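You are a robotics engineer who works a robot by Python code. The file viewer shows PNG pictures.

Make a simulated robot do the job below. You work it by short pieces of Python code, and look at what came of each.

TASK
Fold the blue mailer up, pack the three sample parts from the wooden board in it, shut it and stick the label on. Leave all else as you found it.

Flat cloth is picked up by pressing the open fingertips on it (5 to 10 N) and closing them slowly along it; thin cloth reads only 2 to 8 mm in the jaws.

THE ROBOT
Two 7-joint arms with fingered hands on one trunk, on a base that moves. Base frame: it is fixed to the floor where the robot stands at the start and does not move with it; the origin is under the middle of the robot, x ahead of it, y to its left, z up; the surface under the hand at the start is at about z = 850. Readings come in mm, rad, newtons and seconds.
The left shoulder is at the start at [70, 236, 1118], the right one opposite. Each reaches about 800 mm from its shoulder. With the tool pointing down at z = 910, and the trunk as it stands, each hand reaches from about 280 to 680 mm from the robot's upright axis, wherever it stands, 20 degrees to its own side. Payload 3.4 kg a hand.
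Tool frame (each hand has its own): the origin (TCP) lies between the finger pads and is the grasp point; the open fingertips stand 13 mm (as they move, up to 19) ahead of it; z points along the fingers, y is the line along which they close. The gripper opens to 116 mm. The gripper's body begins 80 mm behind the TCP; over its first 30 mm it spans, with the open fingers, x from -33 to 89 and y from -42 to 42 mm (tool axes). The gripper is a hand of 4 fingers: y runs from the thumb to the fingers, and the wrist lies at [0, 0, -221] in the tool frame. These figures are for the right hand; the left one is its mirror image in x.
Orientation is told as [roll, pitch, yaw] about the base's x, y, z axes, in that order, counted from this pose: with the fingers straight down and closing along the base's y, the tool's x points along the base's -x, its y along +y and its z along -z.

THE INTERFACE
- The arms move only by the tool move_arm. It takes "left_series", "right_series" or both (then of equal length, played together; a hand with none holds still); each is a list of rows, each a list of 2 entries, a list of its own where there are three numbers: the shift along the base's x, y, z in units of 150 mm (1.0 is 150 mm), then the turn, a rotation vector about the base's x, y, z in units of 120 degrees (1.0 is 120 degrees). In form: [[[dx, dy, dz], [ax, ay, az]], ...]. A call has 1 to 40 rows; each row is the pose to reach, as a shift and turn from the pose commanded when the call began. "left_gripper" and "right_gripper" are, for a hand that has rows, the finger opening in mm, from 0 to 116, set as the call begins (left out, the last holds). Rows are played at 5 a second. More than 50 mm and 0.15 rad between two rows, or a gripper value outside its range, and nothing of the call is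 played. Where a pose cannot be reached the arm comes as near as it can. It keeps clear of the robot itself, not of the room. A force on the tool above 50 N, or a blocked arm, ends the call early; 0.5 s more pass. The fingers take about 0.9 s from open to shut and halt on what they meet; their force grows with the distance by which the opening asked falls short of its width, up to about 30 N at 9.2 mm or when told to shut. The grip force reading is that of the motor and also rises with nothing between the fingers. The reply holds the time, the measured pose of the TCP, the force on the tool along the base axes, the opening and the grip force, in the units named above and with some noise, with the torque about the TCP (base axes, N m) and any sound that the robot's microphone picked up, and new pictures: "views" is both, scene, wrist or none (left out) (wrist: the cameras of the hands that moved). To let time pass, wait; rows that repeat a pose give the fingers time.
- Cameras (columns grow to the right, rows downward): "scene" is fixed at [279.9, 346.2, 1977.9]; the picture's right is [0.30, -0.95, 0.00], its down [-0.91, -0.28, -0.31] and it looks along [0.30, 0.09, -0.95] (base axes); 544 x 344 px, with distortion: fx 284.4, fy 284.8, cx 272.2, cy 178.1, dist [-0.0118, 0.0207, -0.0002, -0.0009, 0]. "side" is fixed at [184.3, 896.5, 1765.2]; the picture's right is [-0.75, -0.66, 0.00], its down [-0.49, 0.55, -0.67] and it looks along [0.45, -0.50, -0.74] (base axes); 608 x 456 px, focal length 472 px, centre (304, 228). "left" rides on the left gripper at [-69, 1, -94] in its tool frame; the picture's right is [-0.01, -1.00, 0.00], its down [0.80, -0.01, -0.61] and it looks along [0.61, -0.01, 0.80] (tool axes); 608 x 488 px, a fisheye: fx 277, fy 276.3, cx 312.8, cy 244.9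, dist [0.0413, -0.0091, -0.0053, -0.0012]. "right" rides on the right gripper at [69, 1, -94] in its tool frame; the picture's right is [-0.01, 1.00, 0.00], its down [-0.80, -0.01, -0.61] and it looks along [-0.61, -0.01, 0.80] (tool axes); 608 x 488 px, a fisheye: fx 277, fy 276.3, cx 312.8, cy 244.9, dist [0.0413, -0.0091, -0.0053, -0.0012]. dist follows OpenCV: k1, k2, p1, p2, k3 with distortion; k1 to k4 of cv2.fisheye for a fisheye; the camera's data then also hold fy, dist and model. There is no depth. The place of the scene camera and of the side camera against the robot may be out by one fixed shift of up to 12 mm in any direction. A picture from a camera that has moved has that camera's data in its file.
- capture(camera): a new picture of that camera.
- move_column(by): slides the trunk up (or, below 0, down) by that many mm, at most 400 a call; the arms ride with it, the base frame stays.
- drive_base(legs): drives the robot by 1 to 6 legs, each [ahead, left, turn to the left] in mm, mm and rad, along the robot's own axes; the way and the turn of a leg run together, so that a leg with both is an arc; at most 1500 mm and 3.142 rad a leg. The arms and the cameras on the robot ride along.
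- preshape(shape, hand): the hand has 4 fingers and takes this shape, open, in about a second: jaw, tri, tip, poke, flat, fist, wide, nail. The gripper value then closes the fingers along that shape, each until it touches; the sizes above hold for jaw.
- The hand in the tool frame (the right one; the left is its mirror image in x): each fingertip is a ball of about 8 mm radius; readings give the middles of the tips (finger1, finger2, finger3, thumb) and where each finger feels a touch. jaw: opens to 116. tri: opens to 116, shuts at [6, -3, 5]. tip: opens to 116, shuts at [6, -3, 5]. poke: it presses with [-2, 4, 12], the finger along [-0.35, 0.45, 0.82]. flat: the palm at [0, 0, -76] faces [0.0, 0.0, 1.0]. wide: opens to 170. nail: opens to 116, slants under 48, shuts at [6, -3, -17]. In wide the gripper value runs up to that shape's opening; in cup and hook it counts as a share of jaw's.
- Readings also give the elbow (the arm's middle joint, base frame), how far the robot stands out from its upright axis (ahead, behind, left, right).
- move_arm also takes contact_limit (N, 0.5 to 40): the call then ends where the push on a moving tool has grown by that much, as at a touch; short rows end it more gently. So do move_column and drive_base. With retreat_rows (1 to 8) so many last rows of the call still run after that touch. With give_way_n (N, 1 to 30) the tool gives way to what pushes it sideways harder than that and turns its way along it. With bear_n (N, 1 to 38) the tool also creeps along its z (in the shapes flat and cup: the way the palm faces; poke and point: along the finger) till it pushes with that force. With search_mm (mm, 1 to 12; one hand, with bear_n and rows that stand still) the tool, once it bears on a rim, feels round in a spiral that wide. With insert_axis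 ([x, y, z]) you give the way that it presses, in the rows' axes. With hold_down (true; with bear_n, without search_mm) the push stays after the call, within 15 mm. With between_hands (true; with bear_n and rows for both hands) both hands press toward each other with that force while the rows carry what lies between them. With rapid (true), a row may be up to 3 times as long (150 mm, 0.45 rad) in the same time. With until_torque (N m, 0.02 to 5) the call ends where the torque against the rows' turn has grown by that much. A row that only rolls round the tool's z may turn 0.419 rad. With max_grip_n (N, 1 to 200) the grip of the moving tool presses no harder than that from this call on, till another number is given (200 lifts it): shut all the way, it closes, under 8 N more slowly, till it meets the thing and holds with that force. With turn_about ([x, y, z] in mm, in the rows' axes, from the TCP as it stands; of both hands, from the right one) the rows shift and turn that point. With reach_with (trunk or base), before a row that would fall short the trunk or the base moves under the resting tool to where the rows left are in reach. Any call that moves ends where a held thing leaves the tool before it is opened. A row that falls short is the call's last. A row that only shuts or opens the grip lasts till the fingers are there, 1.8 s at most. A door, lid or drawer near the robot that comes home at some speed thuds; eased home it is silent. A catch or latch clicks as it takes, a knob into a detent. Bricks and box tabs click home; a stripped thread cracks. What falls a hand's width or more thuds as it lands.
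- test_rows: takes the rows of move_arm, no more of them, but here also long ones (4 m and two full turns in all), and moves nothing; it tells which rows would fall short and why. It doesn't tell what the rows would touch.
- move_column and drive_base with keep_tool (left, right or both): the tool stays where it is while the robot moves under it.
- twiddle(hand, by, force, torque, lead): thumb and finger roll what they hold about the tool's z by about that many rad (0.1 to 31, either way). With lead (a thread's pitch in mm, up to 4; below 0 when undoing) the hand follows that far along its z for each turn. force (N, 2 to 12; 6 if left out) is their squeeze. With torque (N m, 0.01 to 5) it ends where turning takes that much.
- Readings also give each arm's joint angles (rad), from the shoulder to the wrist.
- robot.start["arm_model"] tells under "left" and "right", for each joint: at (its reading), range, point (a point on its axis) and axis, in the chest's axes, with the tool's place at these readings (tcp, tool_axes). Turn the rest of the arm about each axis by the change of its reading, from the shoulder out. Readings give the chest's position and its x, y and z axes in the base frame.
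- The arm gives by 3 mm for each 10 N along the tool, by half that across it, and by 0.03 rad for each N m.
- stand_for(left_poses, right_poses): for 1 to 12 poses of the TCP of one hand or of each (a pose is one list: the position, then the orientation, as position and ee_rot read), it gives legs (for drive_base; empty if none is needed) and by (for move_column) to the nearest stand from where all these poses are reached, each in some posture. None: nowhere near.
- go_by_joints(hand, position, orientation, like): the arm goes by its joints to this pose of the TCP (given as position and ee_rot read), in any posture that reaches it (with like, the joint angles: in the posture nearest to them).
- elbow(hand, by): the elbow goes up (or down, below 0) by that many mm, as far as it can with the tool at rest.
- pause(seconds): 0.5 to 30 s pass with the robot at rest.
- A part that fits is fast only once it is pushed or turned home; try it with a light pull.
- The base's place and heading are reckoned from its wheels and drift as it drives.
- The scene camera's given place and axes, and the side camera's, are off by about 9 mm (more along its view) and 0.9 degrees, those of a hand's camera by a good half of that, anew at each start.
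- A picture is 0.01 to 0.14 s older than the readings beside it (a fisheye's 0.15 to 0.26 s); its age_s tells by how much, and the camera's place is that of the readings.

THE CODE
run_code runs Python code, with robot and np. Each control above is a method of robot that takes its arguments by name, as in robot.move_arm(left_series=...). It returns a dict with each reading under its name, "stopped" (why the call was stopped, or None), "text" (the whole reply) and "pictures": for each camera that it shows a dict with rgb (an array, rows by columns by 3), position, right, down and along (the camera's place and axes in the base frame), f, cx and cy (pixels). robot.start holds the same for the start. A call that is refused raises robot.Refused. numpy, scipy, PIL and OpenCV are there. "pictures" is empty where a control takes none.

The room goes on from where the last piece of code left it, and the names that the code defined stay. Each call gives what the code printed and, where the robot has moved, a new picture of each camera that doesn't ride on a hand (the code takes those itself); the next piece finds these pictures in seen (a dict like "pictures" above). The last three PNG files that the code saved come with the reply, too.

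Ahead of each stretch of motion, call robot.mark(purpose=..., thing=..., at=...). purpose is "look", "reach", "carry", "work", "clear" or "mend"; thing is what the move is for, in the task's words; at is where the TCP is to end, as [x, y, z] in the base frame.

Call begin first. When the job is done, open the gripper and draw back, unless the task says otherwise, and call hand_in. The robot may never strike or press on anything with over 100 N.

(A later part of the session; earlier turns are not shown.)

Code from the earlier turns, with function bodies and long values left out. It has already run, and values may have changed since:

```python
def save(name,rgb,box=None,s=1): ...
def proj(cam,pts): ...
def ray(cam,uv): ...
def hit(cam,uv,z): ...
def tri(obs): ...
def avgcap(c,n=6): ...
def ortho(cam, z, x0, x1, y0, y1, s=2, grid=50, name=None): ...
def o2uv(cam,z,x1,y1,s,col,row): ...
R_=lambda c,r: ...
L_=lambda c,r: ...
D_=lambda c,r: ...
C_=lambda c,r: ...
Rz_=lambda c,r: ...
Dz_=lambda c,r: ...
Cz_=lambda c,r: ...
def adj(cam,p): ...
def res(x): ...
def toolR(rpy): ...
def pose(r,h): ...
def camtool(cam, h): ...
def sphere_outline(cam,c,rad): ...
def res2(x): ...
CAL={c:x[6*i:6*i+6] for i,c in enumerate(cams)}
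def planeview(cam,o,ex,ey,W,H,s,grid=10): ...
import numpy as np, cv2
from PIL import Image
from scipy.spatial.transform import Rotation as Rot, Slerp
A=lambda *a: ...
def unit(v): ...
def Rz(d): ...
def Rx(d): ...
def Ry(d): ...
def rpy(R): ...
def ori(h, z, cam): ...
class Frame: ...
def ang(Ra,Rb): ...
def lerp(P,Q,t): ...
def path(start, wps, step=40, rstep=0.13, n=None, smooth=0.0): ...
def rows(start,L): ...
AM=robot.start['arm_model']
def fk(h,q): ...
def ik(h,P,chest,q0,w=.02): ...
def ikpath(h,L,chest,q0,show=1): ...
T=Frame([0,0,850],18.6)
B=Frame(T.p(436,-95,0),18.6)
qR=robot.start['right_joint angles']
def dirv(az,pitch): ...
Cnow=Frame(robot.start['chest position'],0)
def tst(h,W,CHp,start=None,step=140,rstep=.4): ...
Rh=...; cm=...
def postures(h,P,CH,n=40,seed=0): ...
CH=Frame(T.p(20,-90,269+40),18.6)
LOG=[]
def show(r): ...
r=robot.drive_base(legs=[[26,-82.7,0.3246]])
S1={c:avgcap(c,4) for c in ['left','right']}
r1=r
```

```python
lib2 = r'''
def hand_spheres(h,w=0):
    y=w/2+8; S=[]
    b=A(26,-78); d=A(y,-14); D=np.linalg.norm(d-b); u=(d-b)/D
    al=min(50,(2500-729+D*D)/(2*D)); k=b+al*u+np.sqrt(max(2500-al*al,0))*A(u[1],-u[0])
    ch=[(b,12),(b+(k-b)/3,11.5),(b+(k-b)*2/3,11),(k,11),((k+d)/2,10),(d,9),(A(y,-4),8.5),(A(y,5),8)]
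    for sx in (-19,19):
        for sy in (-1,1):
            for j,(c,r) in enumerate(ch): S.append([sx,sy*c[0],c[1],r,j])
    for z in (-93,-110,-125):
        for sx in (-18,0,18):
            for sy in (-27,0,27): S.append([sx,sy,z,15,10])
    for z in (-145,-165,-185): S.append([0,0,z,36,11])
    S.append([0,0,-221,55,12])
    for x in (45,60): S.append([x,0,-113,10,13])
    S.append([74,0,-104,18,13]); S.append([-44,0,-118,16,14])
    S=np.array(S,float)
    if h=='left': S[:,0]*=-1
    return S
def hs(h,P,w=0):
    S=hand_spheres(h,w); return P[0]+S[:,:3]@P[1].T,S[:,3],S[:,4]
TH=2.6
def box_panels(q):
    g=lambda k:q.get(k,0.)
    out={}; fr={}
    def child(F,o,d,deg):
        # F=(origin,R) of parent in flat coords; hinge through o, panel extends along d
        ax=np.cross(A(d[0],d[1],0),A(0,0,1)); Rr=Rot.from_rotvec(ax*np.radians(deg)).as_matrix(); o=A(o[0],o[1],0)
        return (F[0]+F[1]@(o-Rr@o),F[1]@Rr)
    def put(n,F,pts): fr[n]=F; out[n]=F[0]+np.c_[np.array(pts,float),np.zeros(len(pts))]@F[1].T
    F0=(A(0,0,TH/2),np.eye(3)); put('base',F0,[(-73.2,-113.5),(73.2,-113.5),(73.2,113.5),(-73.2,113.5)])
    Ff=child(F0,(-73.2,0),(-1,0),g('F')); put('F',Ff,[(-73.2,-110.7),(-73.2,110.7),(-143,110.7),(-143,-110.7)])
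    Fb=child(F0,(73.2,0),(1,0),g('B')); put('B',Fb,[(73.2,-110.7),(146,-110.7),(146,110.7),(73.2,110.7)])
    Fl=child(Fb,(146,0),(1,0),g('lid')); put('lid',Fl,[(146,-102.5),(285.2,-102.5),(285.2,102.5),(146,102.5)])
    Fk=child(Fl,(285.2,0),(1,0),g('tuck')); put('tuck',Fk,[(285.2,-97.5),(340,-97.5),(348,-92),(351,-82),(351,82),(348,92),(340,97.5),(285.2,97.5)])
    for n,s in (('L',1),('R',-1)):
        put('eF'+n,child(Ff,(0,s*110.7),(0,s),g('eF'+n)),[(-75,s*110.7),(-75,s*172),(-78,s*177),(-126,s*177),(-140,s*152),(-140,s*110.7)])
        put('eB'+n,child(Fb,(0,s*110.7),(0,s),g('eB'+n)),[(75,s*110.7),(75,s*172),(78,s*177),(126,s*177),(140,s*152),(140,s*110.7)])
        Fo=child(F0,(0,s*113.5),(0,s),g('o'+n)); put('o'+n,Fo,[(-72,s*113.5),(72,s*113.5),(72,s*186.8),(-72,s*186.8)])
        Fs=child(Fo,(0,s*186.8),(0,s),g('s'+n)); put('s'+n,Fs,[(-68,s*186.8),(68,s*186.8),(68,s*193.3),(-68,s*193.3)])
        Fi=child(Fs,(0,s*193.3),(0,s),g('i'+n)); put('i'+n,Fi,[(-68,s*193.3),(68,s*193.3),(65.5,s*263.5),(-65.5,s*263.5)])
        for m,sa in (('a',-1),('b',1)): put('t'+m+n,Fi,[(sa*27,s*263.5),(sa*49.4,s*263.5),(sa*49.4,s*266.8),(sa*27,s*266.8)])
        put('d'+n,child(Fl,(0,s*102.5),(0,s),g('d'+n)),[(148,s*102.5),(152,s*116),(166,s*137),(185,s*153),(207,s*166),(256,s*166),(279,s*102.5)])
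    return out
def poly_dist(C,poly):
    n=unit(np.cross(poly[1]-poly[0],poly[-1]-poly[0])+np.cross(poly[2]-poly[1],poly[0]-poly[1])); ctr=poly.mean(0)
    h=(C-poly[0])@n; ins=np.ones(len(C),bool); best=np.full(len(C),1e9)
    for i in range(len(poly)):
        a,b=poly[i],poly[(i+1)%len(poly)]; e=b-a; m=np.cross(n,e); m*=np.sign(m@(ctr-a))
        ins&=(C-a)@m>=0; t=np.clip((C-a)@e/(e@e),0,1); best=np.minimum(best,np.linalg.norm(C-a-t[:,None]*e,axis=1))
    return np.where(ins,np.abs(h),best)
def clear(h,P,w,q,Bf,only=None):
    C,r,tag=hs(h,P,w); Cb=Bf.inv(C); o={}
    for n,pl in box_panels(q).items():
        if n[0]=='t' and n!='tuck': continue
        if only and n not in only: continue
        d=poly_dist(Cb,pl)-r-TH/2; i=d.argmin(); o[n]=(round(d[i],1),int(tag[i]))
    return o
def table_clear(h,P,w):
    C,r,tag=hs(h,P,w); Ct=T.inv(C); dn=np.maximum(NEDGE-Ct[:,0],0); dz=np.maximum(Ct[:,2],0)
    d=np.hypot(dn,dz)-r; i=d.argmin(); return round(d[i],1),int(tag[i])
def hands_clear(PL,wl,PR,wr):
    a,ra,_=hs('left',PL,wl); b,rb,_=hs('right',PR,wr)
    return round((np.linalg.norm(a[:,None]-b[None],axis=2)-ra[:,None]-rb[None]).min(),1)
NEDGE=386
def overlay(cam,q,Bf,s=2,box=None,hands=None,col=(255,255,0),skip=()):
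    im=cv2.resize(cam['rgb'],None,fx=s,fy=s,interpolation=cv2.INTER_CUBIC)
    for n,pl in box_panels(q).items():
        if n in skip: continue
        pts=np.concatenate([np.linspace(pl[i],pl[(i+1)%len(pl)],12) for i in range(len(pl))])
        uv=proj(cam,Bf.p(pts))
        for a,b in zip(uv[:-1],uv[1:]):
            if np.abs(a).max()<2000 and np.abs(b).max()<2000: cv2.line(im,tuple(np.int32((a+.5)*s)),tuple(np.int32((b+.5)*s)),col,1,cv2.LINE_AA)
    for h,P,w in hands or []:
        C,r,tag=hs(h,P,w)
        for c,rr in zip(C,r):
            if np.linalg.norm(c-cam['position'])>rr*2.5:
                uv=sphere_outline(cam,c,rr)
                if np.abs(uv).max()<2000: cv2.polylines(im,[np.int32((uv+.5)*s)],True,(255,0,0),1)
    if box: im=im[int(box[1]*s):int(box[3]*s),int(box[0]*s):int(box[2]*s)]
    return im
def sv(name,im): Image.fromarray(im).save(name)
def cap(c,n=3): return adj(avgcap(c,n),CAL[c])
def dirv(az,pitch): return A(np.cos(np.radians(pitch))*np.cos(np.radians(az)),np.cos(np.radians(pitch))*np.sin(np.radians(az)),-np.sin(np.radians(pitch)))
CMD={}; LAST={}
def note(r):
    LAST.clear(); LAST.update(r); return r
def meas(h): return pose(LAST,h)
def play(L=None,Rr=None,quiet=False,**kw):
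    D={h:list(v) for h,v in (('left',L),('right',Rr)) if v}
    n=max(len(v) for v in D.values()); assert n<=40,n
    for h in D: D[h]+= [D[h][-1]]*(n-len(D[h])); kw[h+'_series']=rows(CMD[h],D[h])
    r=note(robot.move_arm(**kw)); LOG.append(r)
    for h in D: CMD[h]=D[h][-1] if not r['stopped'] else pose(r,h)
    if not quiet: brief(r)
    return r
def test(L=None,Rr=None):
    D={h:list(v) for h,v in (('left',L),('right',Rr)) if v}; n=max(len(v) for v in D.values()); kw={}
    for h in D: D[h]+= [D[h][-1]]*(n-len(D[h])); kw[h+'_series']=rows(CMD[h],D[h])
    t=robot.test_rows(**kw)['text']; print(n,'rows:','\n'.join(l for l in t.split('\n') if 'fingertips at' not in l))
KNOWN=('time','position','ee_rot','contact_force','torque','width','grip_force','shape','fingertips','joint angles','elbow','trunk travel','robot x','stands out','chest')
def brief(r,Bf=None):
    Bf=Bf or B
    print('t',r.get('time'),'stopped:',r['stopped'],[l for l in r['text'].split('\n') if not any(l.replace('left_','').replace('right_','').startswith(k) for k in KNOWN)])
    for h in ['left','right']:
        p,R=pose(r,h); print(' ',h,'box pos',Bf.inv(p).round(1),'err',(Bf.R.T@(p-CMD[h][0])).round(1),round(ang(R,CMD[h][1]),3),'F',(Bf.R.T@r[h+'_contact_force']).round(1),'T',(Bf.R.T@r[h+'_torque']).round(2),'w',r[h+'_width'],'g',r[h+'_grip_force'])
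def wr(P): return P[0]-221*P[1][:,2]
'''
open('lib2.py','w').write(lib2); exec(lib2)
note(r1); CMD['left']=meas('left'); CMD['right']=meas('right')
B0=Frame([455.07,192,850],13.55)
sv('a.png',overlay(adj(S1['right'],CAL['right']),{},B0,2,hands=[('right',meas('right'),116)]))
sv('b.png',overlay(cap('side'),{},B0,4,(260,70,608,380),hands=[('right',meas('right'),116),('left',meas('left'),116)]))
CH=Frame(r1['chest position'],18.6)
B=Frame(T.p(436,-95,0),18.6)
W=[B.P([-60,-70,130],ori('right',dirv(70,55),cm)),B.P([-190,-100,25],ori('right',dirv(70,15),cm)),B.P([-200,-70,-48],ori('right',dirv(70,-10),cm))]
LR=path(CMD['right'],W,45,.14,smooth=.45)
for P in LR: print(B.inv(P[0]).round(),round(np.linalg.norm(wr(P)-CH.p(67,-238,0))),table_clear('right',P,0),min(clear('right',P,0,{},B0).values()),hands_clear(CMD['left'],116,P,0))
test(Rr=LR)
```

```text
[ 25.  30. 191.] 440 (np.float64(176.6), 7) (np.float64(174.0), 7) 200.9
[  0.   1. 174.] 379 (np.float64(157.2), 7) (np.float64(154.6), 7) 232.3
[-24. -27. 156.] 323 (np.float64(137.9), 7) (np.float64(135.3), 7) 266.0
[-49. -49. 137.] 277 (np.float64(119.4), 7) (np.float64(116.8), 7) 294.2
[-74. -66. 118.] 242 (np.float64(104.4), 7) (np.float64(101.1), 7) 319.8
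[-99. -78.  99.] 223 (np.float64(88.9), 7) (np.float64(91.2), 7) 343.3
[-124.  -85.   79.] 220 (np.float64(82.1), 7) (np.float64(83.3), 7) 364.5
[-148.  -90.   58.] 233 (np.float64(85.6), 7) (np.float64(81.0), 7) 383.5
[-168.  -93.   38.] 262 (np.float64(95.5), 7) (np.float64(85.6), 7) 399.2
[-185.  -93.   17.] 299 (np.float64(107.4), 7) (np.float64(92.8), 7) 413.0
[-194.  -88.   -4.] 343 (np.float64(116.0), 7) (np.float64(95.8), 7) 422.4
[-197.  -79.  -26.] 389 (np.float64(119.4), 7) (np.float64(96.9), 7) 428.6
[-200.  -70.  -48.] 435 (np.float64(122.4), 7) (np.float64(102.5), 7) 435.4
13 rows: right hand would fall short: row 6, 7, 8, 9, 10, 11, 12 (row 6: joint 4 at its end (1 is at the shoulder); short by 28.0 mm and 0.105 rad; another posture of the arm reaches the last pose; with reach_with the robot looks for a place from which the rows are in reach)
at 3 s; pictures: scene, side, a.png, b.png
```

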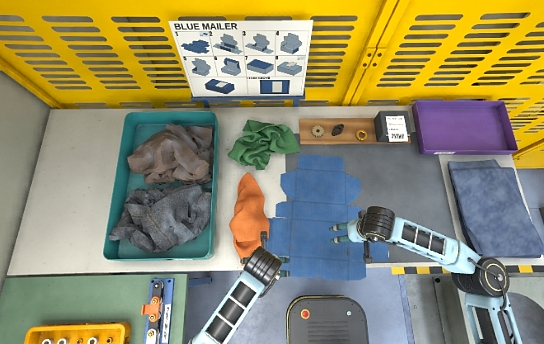

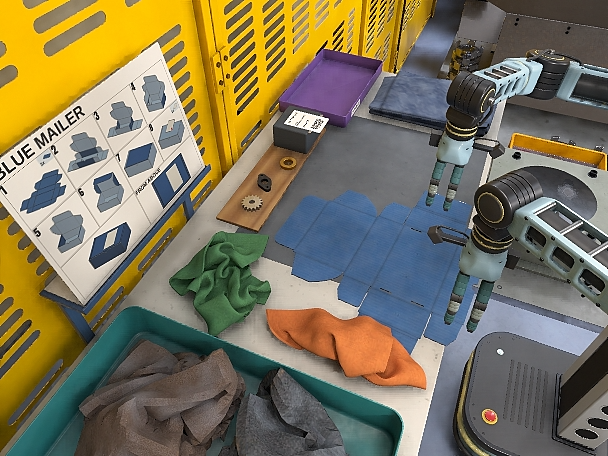

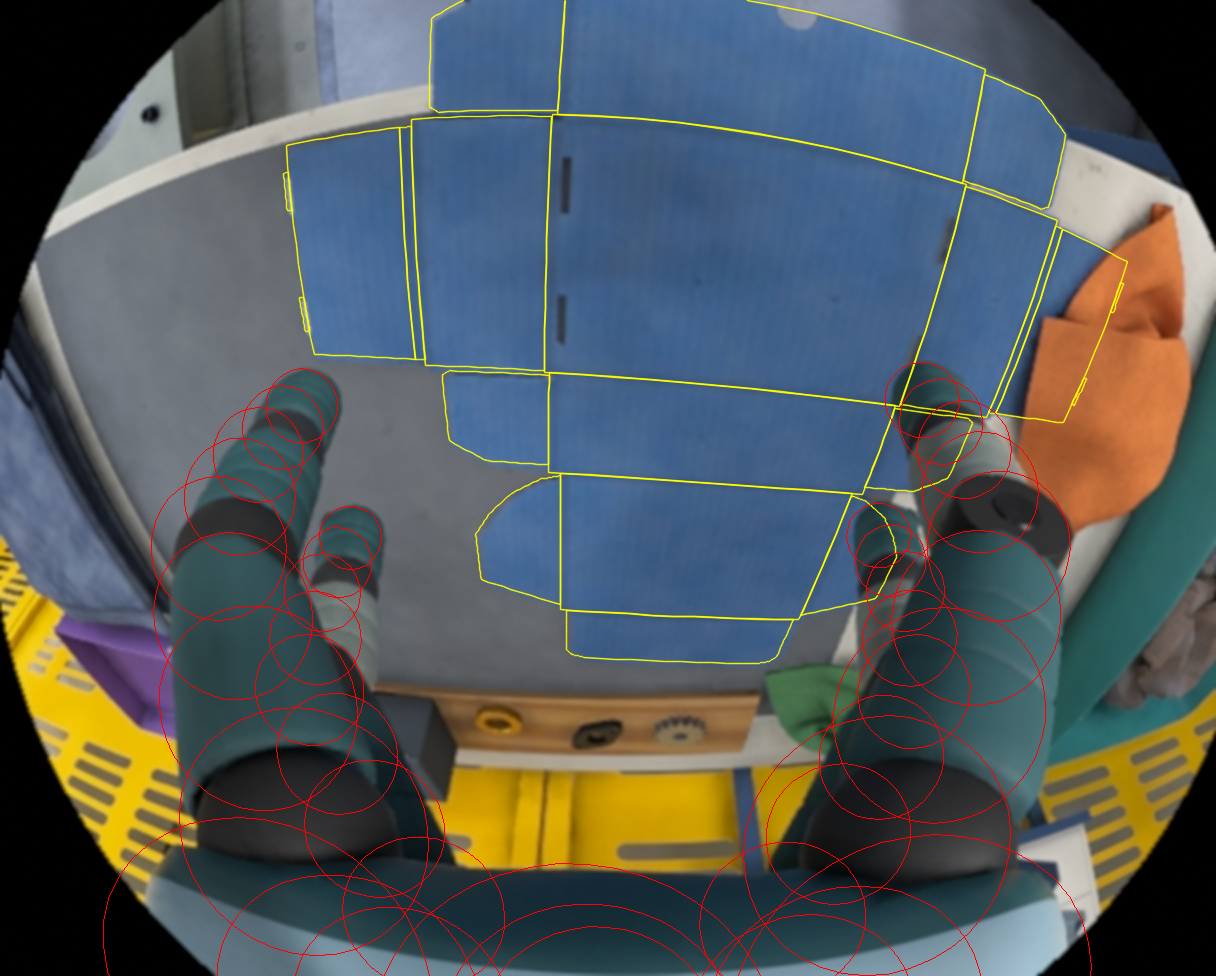

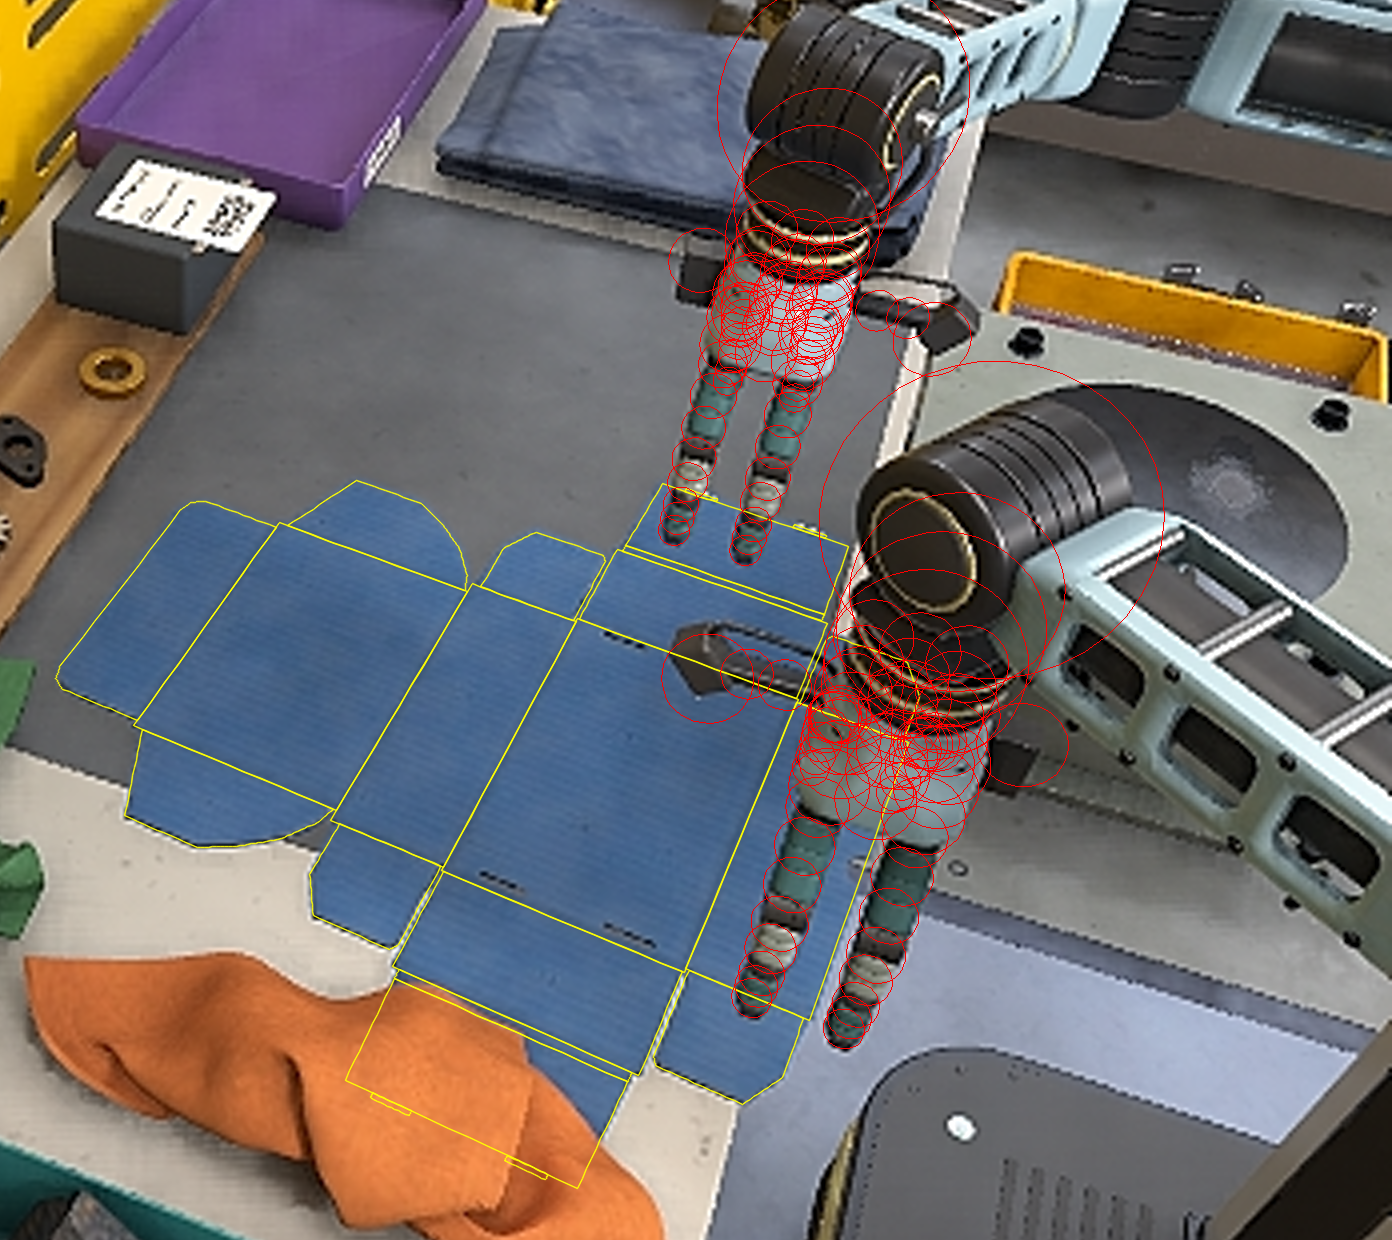

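```python
W=[B.P([-40,-30,125],ori('right',dirv(70,38),cm)),B.P([-135,-35,35],ori('right',dirv(70,3),cm)),B.P([-130,-20,-58],ori('right',dirv(70,-10),cm))]
LR=path(CMD['right'],W,45,.14,smooth=.45)
for P in LR: print(B.inv(P[0]).round(),round(np.linalg.norm(wr(P)-CH.p(67,-238,0))),table_clear('right',P,0),min(clear('right',P,0,{},B0).values()),min(clear('right',P,0,{},B).values()))
test(Rr=LR)
ikpath('right',LR,CH,r1['right_joint angles'],2);
Rh=ori('left',[0,0,-1],[0,1,0])
PL=B0.P([20,0,50],Rh)
for m,q,el in postures('left',PL,CH,20): print(round(m,2),q.round(2),el.round())
```

```text
[ 36.  46. 197.] 461 (np.float64(182.6), 7) (np.float64(180.0), 7) (np.float64(180.0), 7)
[ 24.  33. 185.] 421 (np.float64(169.1), 7) (np.float64(166.5), 7) (np.float64(166.5), 7)
[ 11.  21. 173.] 381 (np.float64(155.9), 7) (np.float64(153.3), 7) (np.float64(153.3), 7)
[ -2.   8. 161.] 345 (np.float64(142.7), 7) (np.float64(140.1), 7) (np.float64(140.1), 7)
[-15.  -3. 149.] 313 (np.float64(129.4), 7) (np.float64(126.8), 7) (np.float64(126.8), 7)
[-29. -14. 135.] 287 (np.float64(115.5), 7) (np.float64(112.9), 7) (np.float64(112.9), 7)
[-44. -22. 121.] 270 (np.float64(101.5), 7) (np.float64(98.3), 7) (np.float64(98.3), 3)
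[-61. -28. 105.] 262 (np.float64(85.5), 3) (np.float64(82.4), 3) (np.float64(77.6), 3)
[-79. -32.  88.] 265 (np.float64(65.4), 3) (np.float64(65.3), 3) (np.float64(55.8), 3)
[-98. -33.  70.] 278 (np.float64(52.3), 3) (np.float64(51.1), 3) (np.float64(33.2), 3)
[-115.  -33.   49.] 304 (np.float64(50.6), 3) (np.float64(32.2), 7) (np.float64(8.6), 3)
[-129.  -32.   22.] 343 (np.float64(52.9), 7) (np.float64(16.8), 7) (np.float64(-12.5), 10)
[-132.  -27.  -17.] 400 (np.float64(54.7), 7) (np.float64(16.6), 7) (np.float64(-11.5), 0)
[-130.  -20.  -58.] 460 (np.float64(52.4), 7) (np.float64(44.4), 3) (np.float64(22.7), 3)
14 rows: every row is in reach
0 [ 1.54  0.2  -1.29  1.5  -1.63  1.71  2.87] 0.0 0.0 [ 448. -217. 1188.]
2 [ 1.36  0.52 -1.23  1.91 -1.7   1.47  2.97] 0.0 0.0 [ 450. -304. 1145.]
4 [ 1.14  0.82 -1.17  2.21 -1.8   1.15  2.96] 0.0 0.0 [ 419. -390. 1113.]
6 [ 0.89  1.12 -1.18  2.38 -1.89  0.71  2.88] 0.0 0.0 [ 366. -462. 1106.]
8 [ 0.68  1.29 -1.32  2.4  -1.79  0.2   2.58] 0.0 0.0 [ 327. -497. 1113.]
10 [ 0.9   1.24 -1.92  2.24 -2.26 -0.38  2.92] 0.0 0.0 [ 339. -488. 1110.]
12 [ 0.7   0.96 -1.97  1.82 -2.34 -0.86  2.96] 0.0 0.0 [ 347. -441. 1044.]
13 [ 0.71  0.72 -2.12  1.51 -2.25 -1.14  2.98] 0.0 0.0 [ 358. -388. 1011.]
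0.02 [ 0.79  0.29 -0.7   1.56 -2.4   1.99  0.65] [ 273.  296. -171.]
0.02 [ 0.79  0.29 -0.7   1.56  0.74 -1.99 -2.49] [ 273.  296. -171.]
0.24 [ 1.05  0.48 -1.08  1.56 -2.04  1.77  0.82] [ 294.  340. -114.]
0.29 [ 1.11  0.51 -1.17  1.56  1.17 -1.72 -2.3 ] [ 298.  345. -101.]
0.33 [ 1.16  0.53 -1.24  1.56 -1.92  1.68  0.86] [300. 349. -90.]
0.36 [ 1.2   0.54 -1.29  1.56  1.25 -1.65 -2.27] [302. 351. -82.]
0.43 [ 1.29  0.56 -1.41  1.56 -1.8   1.58  0.89] [306. 355. -62.]
0.46 [ 1.33  0.56 -1.46  1.56 -1.77  1.55  0.9 ] [308. 356. -54.]
0.57 [ 1.73  0.5  -2.    1.56 -1.41  1.23  0.91] [318. 343.  30.]
at 3 s; pictures: scene, side
```

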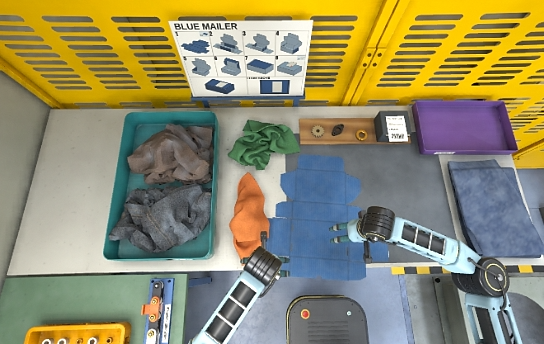

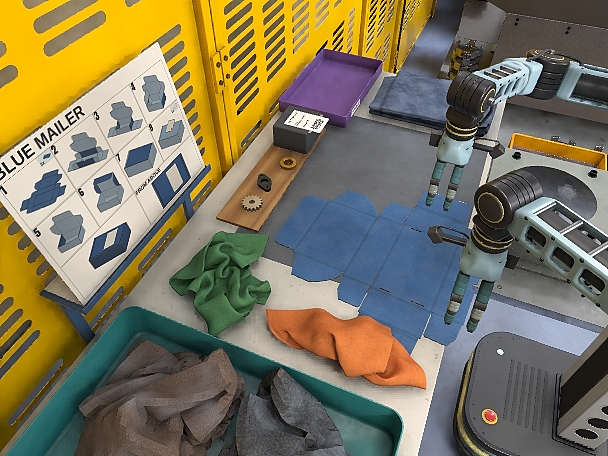

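```python
def solve_contact(h,Pb,w,q,panel,normal,Bf):
    # slide pose along normal (box frame) till it just touches the panel
    lo,hi=-10.,90.
    C,r,tag=hs(h,Pb,w); pl=box_panels(q)[panel]
    d=hi
    while d>lo:
        dd=poly_dist(C+d*normal,pl)-r-TH/2
        if dd.min()<0: break
        d-=.5
    return (Pb[0]+d*normal,Pb[1]),int(tag[dd.argmin()])
def front_pose(th,az=72,rr=50,b=-20):
    t=np.radians(th); e=A(-np.cos(t),0,np.sin(t)); n=A(-np.sin(t),0,-np.cos(t))
    pitch=np.interp(th,[0,60,90,130],[-8,8,18,30])
    return solve_contact('right',(A(-73.2,b,TH/2)+rr*e,ori('right',dirv(az,pitch),cm)),0,{'F':th},'F',n,B)
Hold=B.P([20,0,15.5],Rh)
FP=[]
for th in range(0,131,10):
    P,tg=front_pose(th); Pw=B.P(*P); FP.append(Pw)
    c=clear('right',Pw,0,{'F':th},B)
    print(th,P[0].round(),tg,'ear',c['eFR'],'base',c['base'],'oR',c['oR'],'table',table_clear('right',Pw,0),'hands',hands_clear(Hold,0,Pw,0),'holder-wall',clear('left',Hold,0,{'F':th},B)['F'],round(np.linalg.norm(wr(Pw)-CH.p(67,-238,0))))
seq=LR[1::2]+FP[::3]+[B.P([-110,-60,70],ori('right',dirv(80,25),cm)),B.P([-110,-200,110],ori('right',dirv(90,25),cm)),B.P([102,-170,65],ori('right',dirv(90,30),cm)),B.P([0,-260,65],ori('right',dirv(90,25),cm)),B.P([0,-125,90],ori('right',dirv(90,0),cm)),B.P([0,-108,35],ori('right',dirv(90,90),cm))]
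test(Rr=seq)
```

```text
0 [-123.  -20.  -37.] 3 ear (np.float64(8.7), 10) base (np.float64(30.0), 3) oR (np.float64(48.6), 1) table (np.float64(45.6), 7) hands 98.8 holder-wall (np.float64(63.1), 3) 438
10 [-130.  -20.  -30.] 3 ear (np.float64(9.3), 10) base (np.float64(34.5), 7) oR (np.float64(50.8), 14) table (np.float64(51.9), 7) hands 100.2 holder-wall (np.float64(63.1), 3) 420
20 [-135.  -20.  -22.] 3 ear (np.float64(9.7), 10) base (np.float64(35.5), 7) oR (np.float64(47.3), 14) table (np.float64(57.3), 7) hands 100.3 holder-wall (np.float64(63.1), 3) 401
30 [-138.  -20.  -11.] 3 ear (np.float64(10.5), 10) base (np.float64(36.4), 7) oR (np.float64(44.9), 14) table (np.float64(60.6), 7) hands 98.6 holder-wall (np.float64(63.1), 3) 380
40 [-139.  -20.    0.] 3 ear (np.float64(12.7), 10) base (np.float64(37.6), 7) oR (np.float64(44.6), 14) table (np.float64(61.5), 7) hands 95.2 holder-wall (np.float64(63.1), 3) 360
50 [-137.  -20.   13.] 3 ear (np.float64(11.5), 14) base (np.float64(34.8), 7) oR (np.float64(46.7), 14) table (np.float64(59.3), 7) hands 89.5 holder-wall (np.float64(63.1), 3) 340
60 [-130.  -20.   26.] 3 ear (np.float64(5.0), 14) base (np.float64(31.5), 7) oR (np.float64(50.5), 14) table (np.float64(55.0), 7) hands 80.7 holder-wall (np.float64(62.8), 3) 323
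70 [-119.  -20.   38.] 4 ear (np.float64(-0.6), 14) base (np.float64(26.2), 3) oR (np.float64(45.4), 1) table (np.float64(49.9), 7) hands 69.4 holder-wall (np.float64(60.7), 3) 308
80 [-111.  -20.   45.] 7 ear (np.float64(5.8), 14) base (np.float64(24.3), 3) oR (np.float64(45.0), 1) table (np.float64(46.1), 3) hands 62.2 holder-wall (np.float64(56.4), 3) 296
90 [-102.  -20.   51.] 7 ear (np.float64(14.6), 14) base (np.float64(24.1), 3) oR (np.float64(45.8), 1) table (np.float64(42.0), 3) hands 52.3 holder-wall (np.float64(50.0), 3) 289
100 [-94. -20.  56.] 7 ear (np.float64(22.1), 0) base (np.float64(26.9), 3) oR (np.float64(48.7), 1) table (np.float64(40.5), 3) hands 44.3 holder-wall (np.float64(40.4), 2) 284
110 [-84. -20.  59.] 7 ear (np.float64(23.6), 1) base (np.float64(30.7), 3) oR (np.float64(51.4), 2) table (np.float64(39.4), 3) hands 35.5 holder-wall (np.float64(28.3), 2) 282
120 [-74. -20.  59.] 7 ear (np.float64(24.9), 1) base (np.float64(33.8), 3) oR (np.float64(54.1), 2) table (np.float64(38.2), 3) hands 25.3 holder-wall (np.float64(16.7), 2) 284
130 [-63. -20.  58.] 7 ear (np.float64(26.8), 1) base (np.float64(32.2), 3) oR (np.float64(55.4), 2) table (np.float64(37.3), 3) hands 14.6 holder-wall (np.float64(7.5), 2) 289
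18 rows: every row is in reach
at 3 s; pictures: scene, side
```

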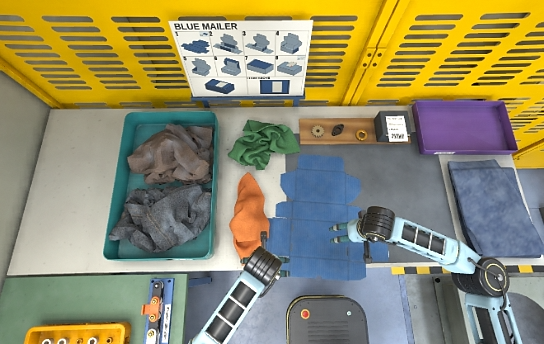

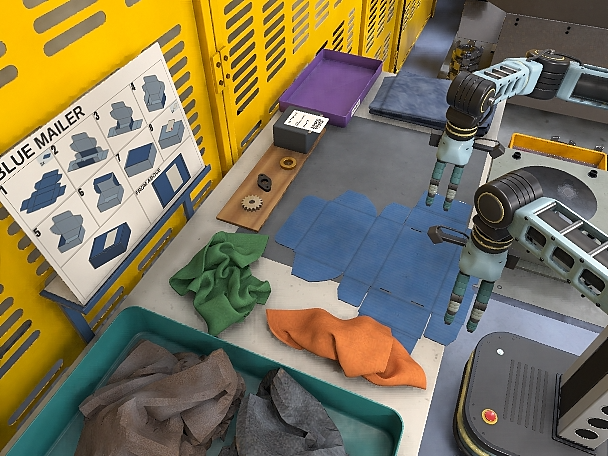

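```python
W=[B.P([-40,-30,125],ori('right',dirv(70,38),cm)),B.P([-138,-35,35],ori('right',dirv(68,3),cm)),B.P([-130,-20,-56],ori('right',dirv(68,-9),cm))]
LR=path(CMD['right'],W,45,.13,smooth=.45)
robot.mark(purpose='reach',thing='front wall of the blue mailer',at=LR[-1][0].tolist())
r=play(Rr=LR,right_gripper=0); print(r['right_joint angles'],r['right_elbow'],r['right_fingertips'])
PL=B0.P([20,0,100],Rh)
robot.mark(purpose='reach',thing='base of the blue mailer',at=B0.p(20,0,16).tolist())
r=note(robot.go_by_joints(hand='left',position=PL[0].tolist(),orientation=rpy(PL[1]).tolist(),like=[1.3,.6,-1.35,1.65,-1.8,1.6,.9]))
CMD['left']=PL; brief(r); print(r['left_joint angles'],r['left_elbow'],r['chest position'])
cl=cap('left'); cr=cap('right')
sv('a.png',overlay(cl,{},B0,2)); sv('b.png',overlay(cr,{},B0,2,hands=[('right',meas('right'),0)]))
```

```text
t 7.1 stopped: None ["right joints allow a turn about the tool's z of: [3.142, -4.014]"]
  left box pos [-46.2 338.8 229.3] err [ 0.1 -2.2  1.2] 0.002 F [0.1 0.7 1. ] T [-0.03  0.   -0.01] w 115.9 g 0.1
  right box pos [-129.8  -22.5  -55.2] err [ 0.2 -2.5  0.8] 0.005 F [-0.1 -0.5  0.3] T [ 0.04  0.01 -0.02] w 4.8 g 0.0
[-0.386, 0.476, -0.494, 1.562, -0.599, 0.97, 0.742] [146.4, -410.4, 947.3] [[18.7, 14.8, 5.1], [-19.1, 15.5, 4.9], [-18.4, -14.5, 5.3], [18.5, -7.2, 5.0]]
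t 10.2 stopped: None []
  left box pos [ 76.9 130.5  99.4] err [ 0.4  0.4 -0.6] 0.004 F [-0.6 -0.5  0.7] T [-0.02 -0.    0.01] w 115.9 g 0.0
  right box pos [-129.5  -23.1  -55.3] err [ 0.5 -3.1  0.7] 0.005 F [ 0.6 -0.4 -0.6] T [ 0.02 -0.02 -0.01] w 0.2 g 29.9
[1.344, 0.565, -1.328, 1.599, -1.759, 1.693, 0.908] [220.1, 363.1, 1138.4] [40.2, -76.1, 1188.7]
at 10 s; pictures: scene, side, a.png, b.png
```

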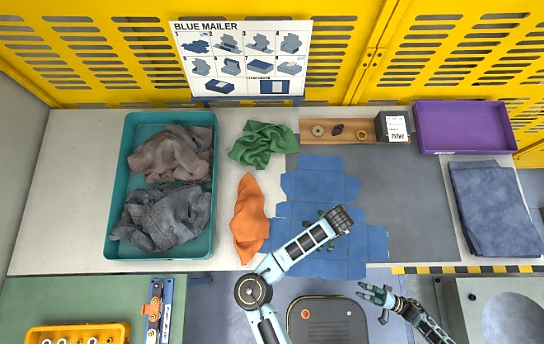

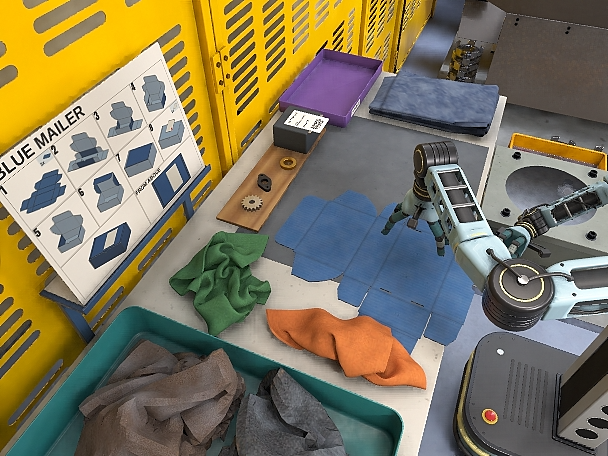

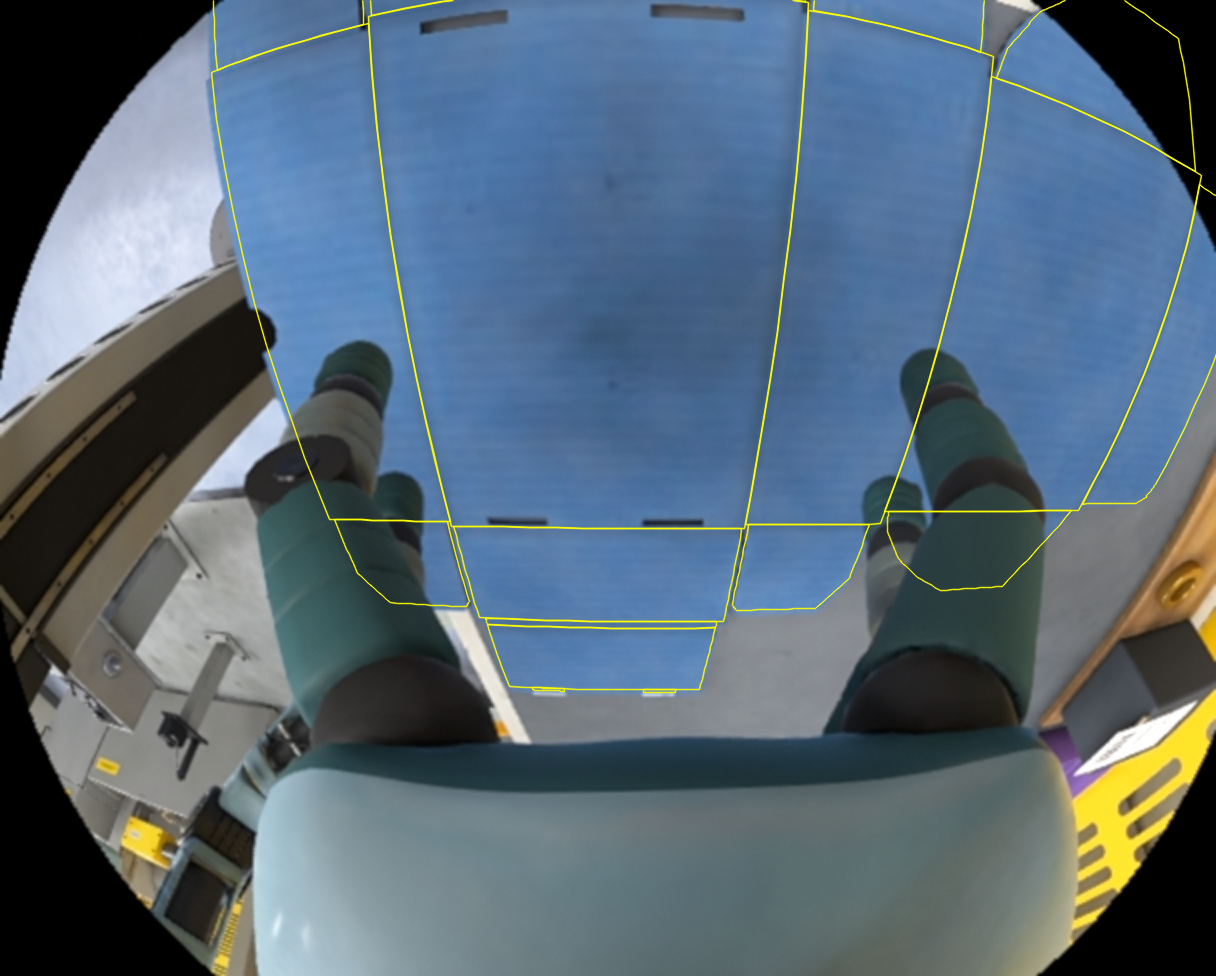

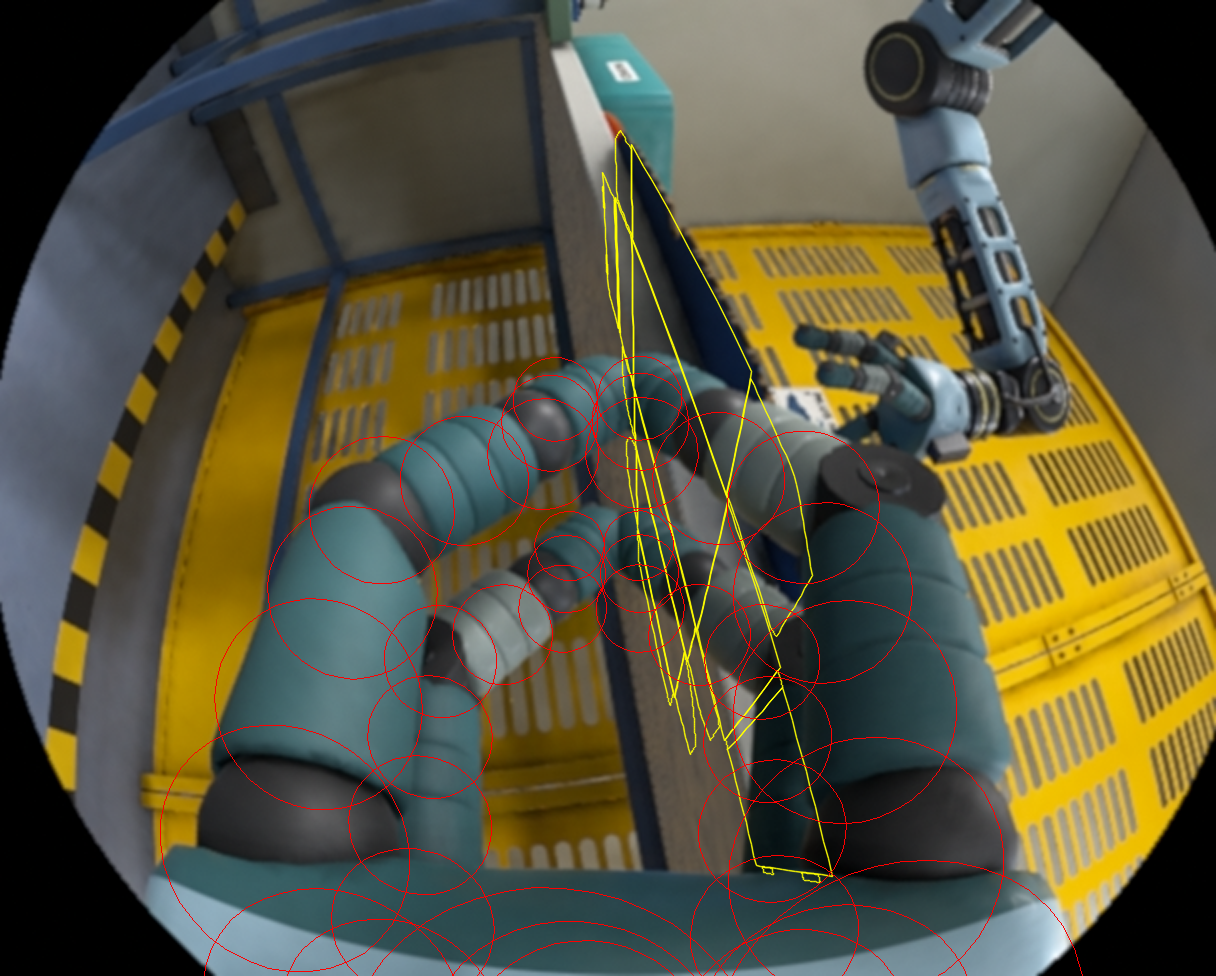

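```python
CMD['right']=(CMD['right'][0]+B.R@A(.4,-2.7,.7),CMD['right'][1])
r=play(L=path(CMD['left'],[B0.P([20,0,24],Rh)],n=5),left_gripper=0)
r=play(L=path(CMD['left'],[B0.P([20,0,6],Rh)],step=3),contact_limit=3)
print(r['text'])
```

```text
t 11.8 stopped: None ["left joints allow a turn about the tool's z of: [3.84, -2.443]"]
  left box pos [ 77.4 131.8  23. ] err [ 1.   1.7 -1. ] 0.008 F [ 0.6 -0.2 -0.2] T [-0.   -0.01 -0.03] w 81.0 g 0.1
  right box pos [-129.5  -23.1  -55.3] err [ 0.1 -0.4  0. ] 0.005 F [-0.1  0.4 -0.5] T [ 0.    0.01 -0.01] w 0.2 g 30.1
t 13.3 stopped: stopped in row 5 (left hand): the force on the tool changed by as much as was asked; the commanded pose now lies on the row's line, as far along as the tool got ["left joints allow a turn about the tool's z of: [3.84, -2.443]", "stopped in row 5 (left hand): the force on the tool changed by as much as was asked; the commanded pose now lies on the row's line, as far along as the tool got"]
  left box pos [ 76.9 128.7  17.4] err [0. 0. 0.] 0.0 F [-0.6  0.  -0.2] T [0.02 0.03 0.03] w 38.0 g 0.2
  right box pos [-129.3  -24.   -53.3] err [ 0.3 -1.3  2. ] 0.005 F [ 0.2 -1.1 -0.5] T [ 0.   -0.02  0.01] w 0.2 g 30.2
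time: 13.3
left_position: [475.4, 195.5, 867.4]
left_ee_rot: [0.003, 0.002, 1.802]
left_contact_force: [-0.6, -0.2, -0.2]
left_torque: [0.01, 0.03, 0.03]
left_width: 38.0
left_grip_force: 0.2
left_shape: jaw
left_fingertips: [[-19.8, 30.3, 4.9], [18.8, 30.0, 5.1], [19.2, -30.5, 5.1], [-18.9, -25.3, 5.1]]
left_joint angles: [1.22, 0.546, -1.405, 1.536, -1.868, 1.538, 0.878]
left_elbow: [217.0, 357.2, 1109.4]
right_position: [328.6, -15.0, 796.7]
right_ee_rot: [1.729, 0.058, -0.051]
right_contact_force: [0.6, -1.0, -0.5]
right_torque: [0.01, -0.02, 0.01]
right_width: 0.2
right_grip_force: 30.2
right_shape: jaw
right_fingertips: [[18.7, 6.9, 3.1], [-18.4, 5.2, 4.5], [-18.7, -3.6, 3.9], [18.9, -2.3, 2.7]]
right_joint angles: [-0.387, 0.478, -0.494, 1.564, -0.6, 0.969, 0.742]
right_elbow: [150.4, -407.6, 947.4]
left joints allow a turn about the tool's z of: [3.84, -2.443]
trunk travel left (down, up): [-695.0, 245.0]
robot x, y, heading: [39.9, -75.6, 0.33]
stands out: [564.0, 263.0, 423.0, 424.0]
chest position: [40.3, -76.0, 1188.7]
chest axes: [[0.9479, 0.3186, -0.002], [-0.3186, 0.9479, 0.0001], [0.0019, 0.0005, 1.0]]
stopped in row 5 (left hand): the force on the tool changed by as much as was asked; the commanded pose now lies on the row's line, as far along as the tool got
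at 13 s; pictures: scene, side
```

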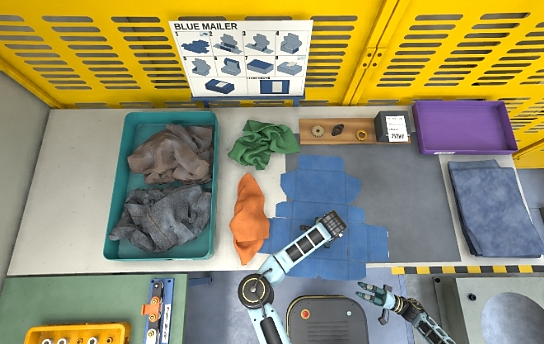

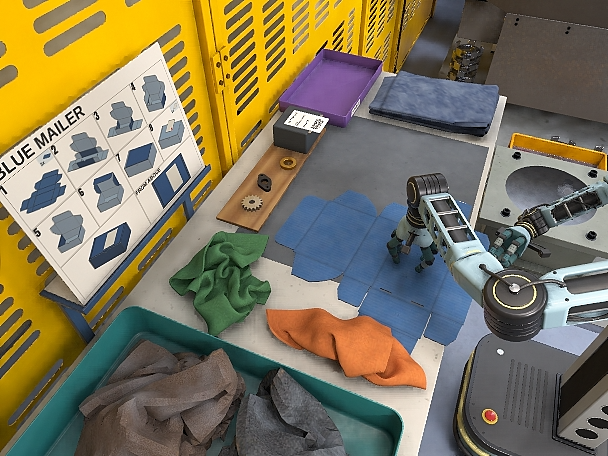

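```python
zc=17.2
CMD['left']=B0.P([20,0,zc],Rh)
tgt=B.P([20,0,zc],Rh); mid=lerp(CMD['left'],tgt,.3)
robot.mark(purpose='carry',thing='blue mailer blank, out from under the rag',at=tgt[0].tolist())
before=cap('scene',2)
r=play(L=[CMD['left']]*3+path(CMD['left'],[mid],step=8),bear_n=7,hold_down=True)
print(r['left_fingertips'])
cs=cap('scene',2); cl=cap('left')
Bm=Frame(B0.o+(B.o-B0.o)*.3,13.55+5.05*.3)
sv('a.png',np.hstack([overlay(before,{},B0,4,(210,130,410,300)),overlay(cs,{},Bm,4,(210,130,410,300))])); sv('b.png',overlay(cl,{},Bm,2))
```

```text
t 15.8 stopped: None ['left_still pressing with: 7', "left joints allow a turn about the tool's z of: [4.014, -2.269]"]
  left box pos [60.7 90.1 16.5] err [ 1.2 -0.9 -0.7] 0.004 F [1.5 1.4 6.7] T [0.05 0.03 0.  ] w 0.0 g 29.8
  right box pos [-129.7  -23.9  -53.2] err [-0.1 -1.2  2.1] 0.005 F [ 0.8  0.1 -0.1] T [-0.01  0.03 -0.02] w 0.2 g 30.0
[[-19.1, 6.5, 3.4], [19.2, 5.6, 4.3], [19.2, -4.4, 4.0], [-18.8, -3.4, 4.4]]
at 16 s; pictures: scene, side, a.png, b.png
```

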